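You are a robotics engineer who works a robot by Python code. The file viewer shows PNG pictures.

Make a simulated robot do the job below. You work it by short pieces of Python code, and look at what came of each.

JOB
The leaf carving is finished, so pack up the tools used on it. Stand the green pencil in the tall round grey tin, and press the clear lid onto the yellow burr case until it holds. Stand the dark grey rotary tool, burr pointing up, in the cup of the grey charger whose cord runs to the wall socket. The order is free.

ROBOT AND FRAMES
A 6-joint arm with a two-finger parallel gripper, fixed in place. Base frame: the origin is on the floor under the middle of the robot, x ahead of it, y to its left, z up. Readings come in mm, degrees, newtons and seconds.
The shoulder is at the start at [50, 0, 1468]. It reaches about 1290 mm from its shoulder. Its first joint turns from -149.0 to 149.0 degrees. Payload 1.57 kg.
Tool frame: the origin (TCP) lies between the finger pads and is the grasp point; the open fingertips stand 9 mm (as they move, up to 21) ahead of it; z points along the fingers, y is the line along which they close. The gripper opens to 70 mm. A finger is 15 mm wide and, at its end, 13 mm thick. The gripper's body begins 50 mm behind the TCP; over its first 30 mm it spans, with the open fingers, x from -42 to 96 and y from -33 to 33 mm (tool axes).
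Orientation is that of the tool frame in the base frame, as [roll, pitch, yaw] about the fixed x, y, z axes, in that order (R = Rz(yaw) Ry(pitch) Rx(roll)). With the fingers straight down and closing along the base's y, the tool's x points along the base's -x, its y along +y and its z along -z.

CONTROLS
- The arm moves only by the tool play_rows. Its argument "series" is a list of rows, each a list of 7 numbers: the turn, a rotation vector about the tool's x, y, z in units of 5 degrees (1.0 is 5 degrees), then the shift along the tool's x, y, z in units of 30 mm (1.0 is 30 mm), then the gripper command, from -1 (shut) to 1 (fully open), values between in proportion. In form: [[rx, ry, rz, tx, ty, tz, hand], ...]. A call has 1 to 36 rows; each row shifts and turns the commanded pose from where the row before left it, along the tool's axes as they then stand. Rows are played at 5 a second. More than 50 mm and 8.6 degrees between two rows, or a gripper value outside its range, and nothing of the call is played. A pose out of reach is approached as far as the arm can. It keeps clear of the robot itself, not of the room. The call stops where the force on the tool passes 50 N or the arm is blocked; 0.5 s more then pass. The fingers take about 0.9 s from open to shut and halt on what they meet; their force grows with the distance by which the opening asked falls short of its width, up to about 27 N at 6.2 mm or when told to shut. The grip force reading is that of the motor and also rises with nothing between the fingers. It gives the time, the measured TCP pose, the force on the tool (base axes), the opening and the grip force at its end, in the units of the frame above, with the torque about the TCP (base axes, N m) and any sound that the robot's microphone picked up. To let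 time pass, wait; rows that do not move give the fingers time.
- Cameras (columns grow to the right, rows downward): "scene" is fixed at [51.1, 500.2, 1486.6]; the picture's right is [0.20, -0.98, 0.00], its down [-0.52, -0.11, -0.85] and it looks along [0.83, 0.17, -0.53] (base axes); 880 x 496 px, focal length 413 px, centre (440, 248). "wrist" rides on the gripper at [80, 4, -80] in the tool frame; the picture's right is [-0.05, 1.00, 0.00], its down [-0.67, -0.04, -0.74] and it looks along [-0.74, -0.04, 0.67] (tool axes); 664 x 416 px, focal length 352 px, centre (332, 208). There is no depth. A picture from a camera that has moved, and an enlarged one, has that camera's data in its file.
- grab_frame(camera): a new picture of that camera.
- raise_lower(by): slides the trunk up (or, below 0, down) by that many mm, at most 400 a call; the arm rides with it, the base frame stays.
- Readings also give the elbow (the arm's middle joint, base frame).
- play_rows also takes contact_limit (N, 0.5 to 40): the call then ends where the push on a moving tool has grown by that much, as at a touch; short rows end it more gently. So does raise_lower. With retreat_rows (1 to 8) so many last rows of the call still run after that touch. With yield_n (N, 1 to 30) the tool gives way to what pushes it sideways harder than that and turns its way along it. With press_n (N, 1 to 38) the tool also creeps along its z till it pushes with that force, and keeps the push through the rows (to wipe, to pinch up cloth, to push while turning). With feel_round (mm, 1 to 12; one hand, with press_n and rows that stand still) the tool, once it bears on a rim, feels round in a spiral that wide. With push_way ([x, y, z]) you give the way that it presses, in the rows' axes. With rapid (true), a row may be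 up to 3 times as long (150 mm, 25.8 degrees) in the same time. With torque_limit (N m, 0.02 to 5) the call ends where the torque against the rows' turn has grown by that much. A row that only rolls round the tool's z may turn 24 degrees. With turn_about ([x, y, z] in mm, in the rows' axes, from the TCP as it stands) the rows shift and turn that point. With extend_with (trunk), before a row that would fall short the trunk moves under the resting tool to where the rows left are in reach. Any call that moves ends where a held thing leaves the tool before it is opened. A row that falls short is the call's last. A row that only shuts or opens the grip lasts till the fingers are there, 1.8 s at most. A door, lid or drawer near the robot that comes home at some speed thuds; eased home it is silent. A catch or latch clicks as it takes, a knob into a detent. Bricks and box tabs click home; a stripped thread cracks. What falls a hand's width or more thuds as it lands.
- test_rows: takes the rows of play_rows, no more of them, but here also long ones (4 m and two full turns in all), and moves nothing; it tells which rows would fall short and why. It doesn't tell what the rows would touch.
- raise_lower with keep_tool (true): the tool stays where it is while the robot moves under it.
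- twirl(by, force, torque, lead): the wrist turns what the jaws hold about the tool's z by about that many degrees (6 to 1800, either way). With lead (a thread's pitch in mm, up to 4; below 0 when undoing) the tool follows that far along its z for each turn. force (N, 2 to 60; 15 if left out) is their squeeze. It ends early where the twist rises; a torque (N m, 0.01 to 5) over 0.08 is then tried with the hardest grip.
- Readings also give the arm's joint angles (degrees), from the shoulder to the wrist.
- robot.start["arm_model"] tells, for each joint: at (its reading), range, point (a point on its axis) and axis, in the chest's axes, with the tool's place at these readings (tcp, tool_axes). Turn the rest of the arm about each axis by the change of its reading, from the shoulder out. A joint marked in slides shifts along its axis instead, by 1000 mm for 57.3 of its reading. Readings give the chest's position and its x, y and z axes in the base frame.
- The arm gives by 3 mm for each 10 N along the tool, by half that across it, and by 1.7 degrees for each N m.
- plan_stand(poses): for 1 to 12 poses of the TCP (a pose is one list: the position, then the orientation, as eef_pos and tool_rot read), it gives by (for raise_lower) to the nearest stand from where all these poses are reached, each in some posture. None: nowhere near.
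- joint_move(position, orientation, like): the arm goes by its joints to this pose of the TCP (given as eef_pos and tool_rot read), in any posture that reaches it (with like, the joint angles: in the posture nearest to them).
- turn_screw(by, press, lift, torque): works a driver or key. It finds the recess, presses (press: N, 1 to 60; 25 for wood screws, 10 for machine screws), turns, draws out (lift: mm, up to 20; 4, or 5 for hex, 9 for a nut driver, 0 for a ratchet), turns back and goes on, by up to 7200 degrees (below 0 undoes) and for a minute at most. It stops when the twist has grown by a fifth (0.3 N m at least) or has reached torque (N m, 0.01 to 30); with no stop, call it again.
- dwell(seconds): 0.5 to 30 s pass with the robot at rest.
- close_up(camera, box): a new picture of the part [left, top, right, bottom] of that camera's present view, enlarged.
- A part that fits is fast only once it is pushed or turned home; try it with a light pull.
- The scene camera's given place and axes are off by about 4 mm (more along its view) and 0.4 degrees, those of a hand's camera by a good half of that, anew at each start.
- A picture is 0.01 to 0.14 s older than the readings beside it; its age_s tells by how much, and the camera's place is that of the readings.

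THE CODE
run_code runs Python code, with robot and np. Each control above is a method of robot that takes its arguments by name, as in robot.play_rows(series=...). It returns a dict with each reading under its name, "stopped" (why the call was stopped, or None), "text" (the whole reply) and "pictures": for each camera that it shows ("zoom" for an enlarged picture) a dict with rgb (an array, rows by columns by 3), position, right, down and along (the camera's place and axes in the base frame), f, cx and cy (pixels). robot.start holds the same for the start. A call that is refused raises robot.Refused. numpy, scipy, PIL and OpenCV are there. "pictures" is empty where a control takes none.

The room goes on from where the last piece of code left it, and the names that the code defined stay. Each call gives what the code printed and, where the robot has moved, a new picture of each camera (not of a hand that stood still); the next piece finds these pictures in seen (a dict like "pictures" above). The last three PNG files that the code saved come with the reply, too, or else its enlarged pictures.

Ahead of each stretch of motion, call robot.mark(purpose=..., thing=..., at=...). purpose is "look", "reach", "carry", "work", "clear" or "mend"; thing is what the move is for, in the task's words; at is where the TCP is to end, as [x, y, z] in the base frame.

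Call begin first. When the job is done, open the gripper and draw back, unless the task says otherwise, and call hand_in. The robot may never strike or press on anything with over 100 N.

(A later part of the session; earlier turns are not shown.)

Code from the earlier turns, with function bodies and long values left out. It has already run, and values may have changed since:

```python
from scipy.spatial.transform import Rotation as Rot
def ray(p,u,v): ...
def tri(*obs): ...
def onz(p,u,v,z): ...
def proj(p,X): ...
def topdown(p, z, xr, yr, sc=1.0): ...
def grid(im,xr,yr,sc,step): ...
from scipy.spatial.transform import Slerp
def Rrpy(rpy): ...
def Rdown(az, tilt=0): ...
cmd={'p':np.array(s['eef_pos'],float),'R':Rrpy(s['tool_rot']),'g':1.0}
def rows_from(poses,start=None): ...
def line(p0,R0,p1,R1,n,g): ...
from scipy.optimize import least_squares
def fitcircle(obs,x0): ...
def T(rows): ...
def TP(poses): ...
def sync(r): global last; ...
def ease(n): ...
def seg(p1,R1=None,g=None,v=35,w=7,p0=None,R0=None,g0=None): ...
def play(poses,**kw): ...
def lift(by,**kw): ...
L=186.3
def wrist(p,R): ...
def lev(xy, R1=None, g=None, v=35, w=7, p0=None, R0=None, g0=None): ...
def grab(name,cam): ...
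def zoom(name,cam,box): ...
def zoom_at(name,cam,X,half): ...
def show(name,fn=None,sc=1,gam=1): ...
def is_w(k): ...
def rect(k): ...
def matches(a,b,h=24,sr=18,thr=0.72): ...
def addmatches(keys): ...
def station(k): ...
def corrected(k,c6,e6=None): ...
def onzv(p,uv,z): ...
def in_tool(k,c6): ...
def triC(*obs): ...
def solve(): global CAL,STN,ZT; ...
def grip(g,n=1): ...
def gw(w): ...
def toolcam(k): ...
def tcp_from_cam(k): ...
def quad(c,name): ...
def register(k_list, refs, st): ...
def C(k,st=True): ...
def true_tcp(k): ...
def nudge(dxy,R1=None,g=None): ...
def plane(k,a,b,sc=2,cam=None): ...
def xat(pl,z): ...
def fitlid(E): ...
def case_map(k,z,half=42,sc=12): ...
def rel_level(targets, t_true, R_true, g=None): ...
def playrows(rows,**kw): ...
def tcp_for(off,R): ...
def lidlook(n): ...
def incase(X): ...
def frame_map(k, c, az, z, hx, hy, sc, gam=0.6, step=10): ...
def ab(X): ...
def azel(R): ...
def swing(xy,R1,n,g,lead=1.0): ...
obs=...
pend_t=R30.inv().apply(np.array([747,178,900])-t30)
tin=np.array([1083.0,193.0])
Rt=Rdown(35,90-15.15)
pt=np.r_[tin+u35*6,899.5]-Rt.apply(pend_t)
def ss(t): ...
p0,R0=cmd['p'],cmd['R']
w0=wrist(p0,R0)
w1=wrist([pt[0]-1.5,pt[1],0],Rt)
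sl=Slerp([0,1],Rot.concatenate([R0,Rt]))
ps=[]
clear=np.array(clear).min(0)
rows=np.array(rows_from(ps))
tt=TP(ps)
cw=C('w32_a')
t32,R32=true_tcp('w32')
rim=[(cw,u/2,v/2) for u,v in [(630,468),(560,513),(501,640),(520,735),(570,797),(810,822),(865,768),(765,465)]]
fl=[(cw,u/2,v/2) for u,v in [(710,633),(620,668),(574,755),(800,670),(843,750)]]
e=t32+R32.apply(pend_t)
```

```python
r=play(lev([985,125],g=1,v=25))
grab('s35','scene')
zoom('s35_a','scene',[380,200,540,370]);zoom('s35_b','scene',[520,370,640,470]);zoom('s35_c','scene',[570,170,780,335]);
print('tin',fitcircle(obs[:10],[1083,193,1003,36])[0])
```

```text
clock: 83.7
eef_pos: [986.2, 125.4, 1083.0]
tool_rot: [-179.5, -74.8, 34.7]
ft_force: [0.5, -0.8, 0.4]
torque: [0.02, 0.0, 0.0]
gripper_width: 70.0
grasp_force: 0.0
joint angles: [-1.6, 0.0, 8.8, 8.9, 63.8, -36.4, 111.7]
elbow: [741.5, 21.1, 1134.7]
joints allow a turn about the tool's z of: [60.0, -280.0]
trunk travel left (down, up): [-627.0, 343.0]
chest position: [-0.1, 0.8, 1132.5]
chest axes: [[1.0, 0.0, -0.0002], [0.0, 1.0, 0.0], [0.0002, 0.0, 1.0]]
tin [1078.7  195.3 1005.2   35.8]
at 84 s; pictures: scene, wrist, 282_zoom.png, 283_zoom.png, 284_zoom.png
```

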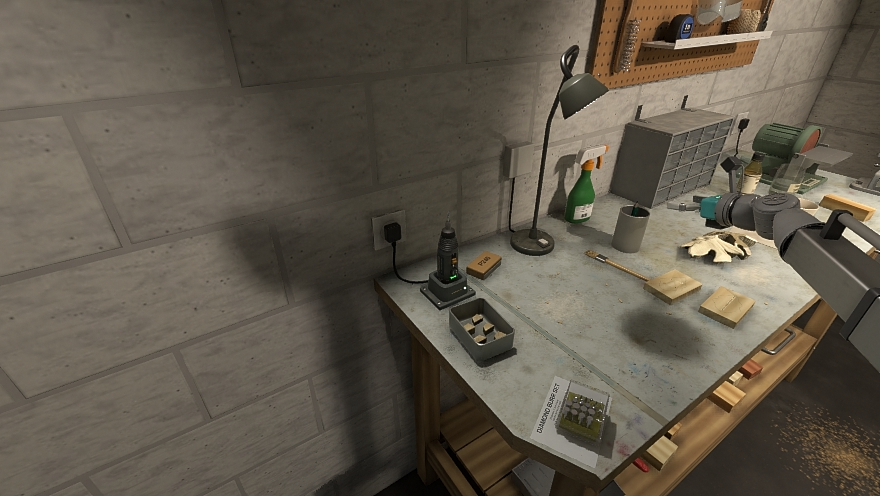

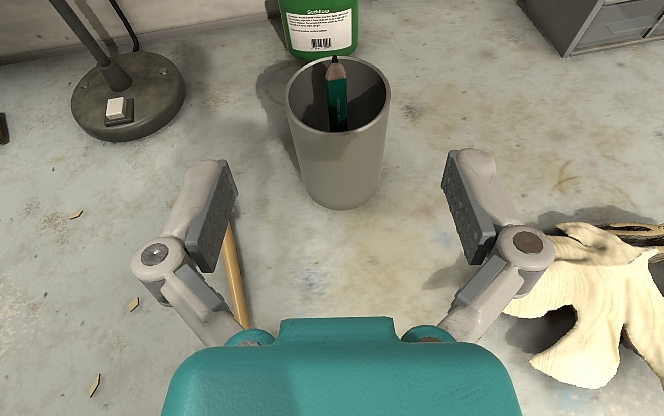

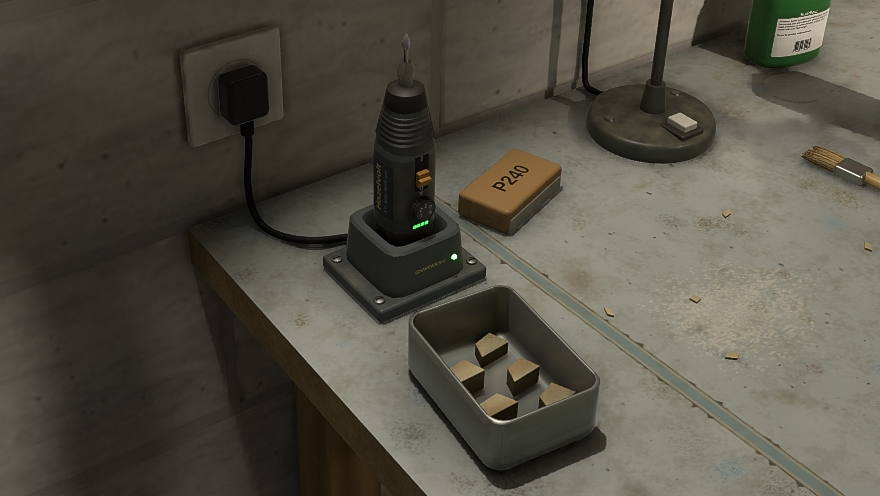

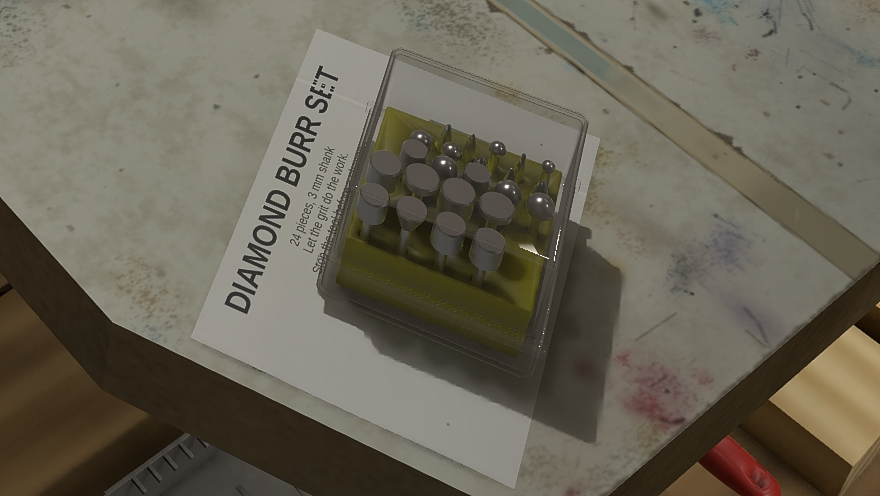

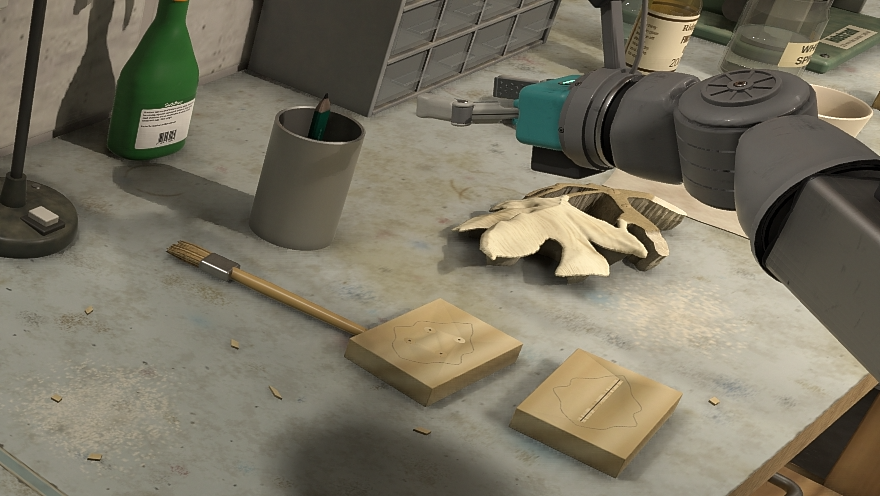

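Request:
hand_in()

```text
Handed in.
```

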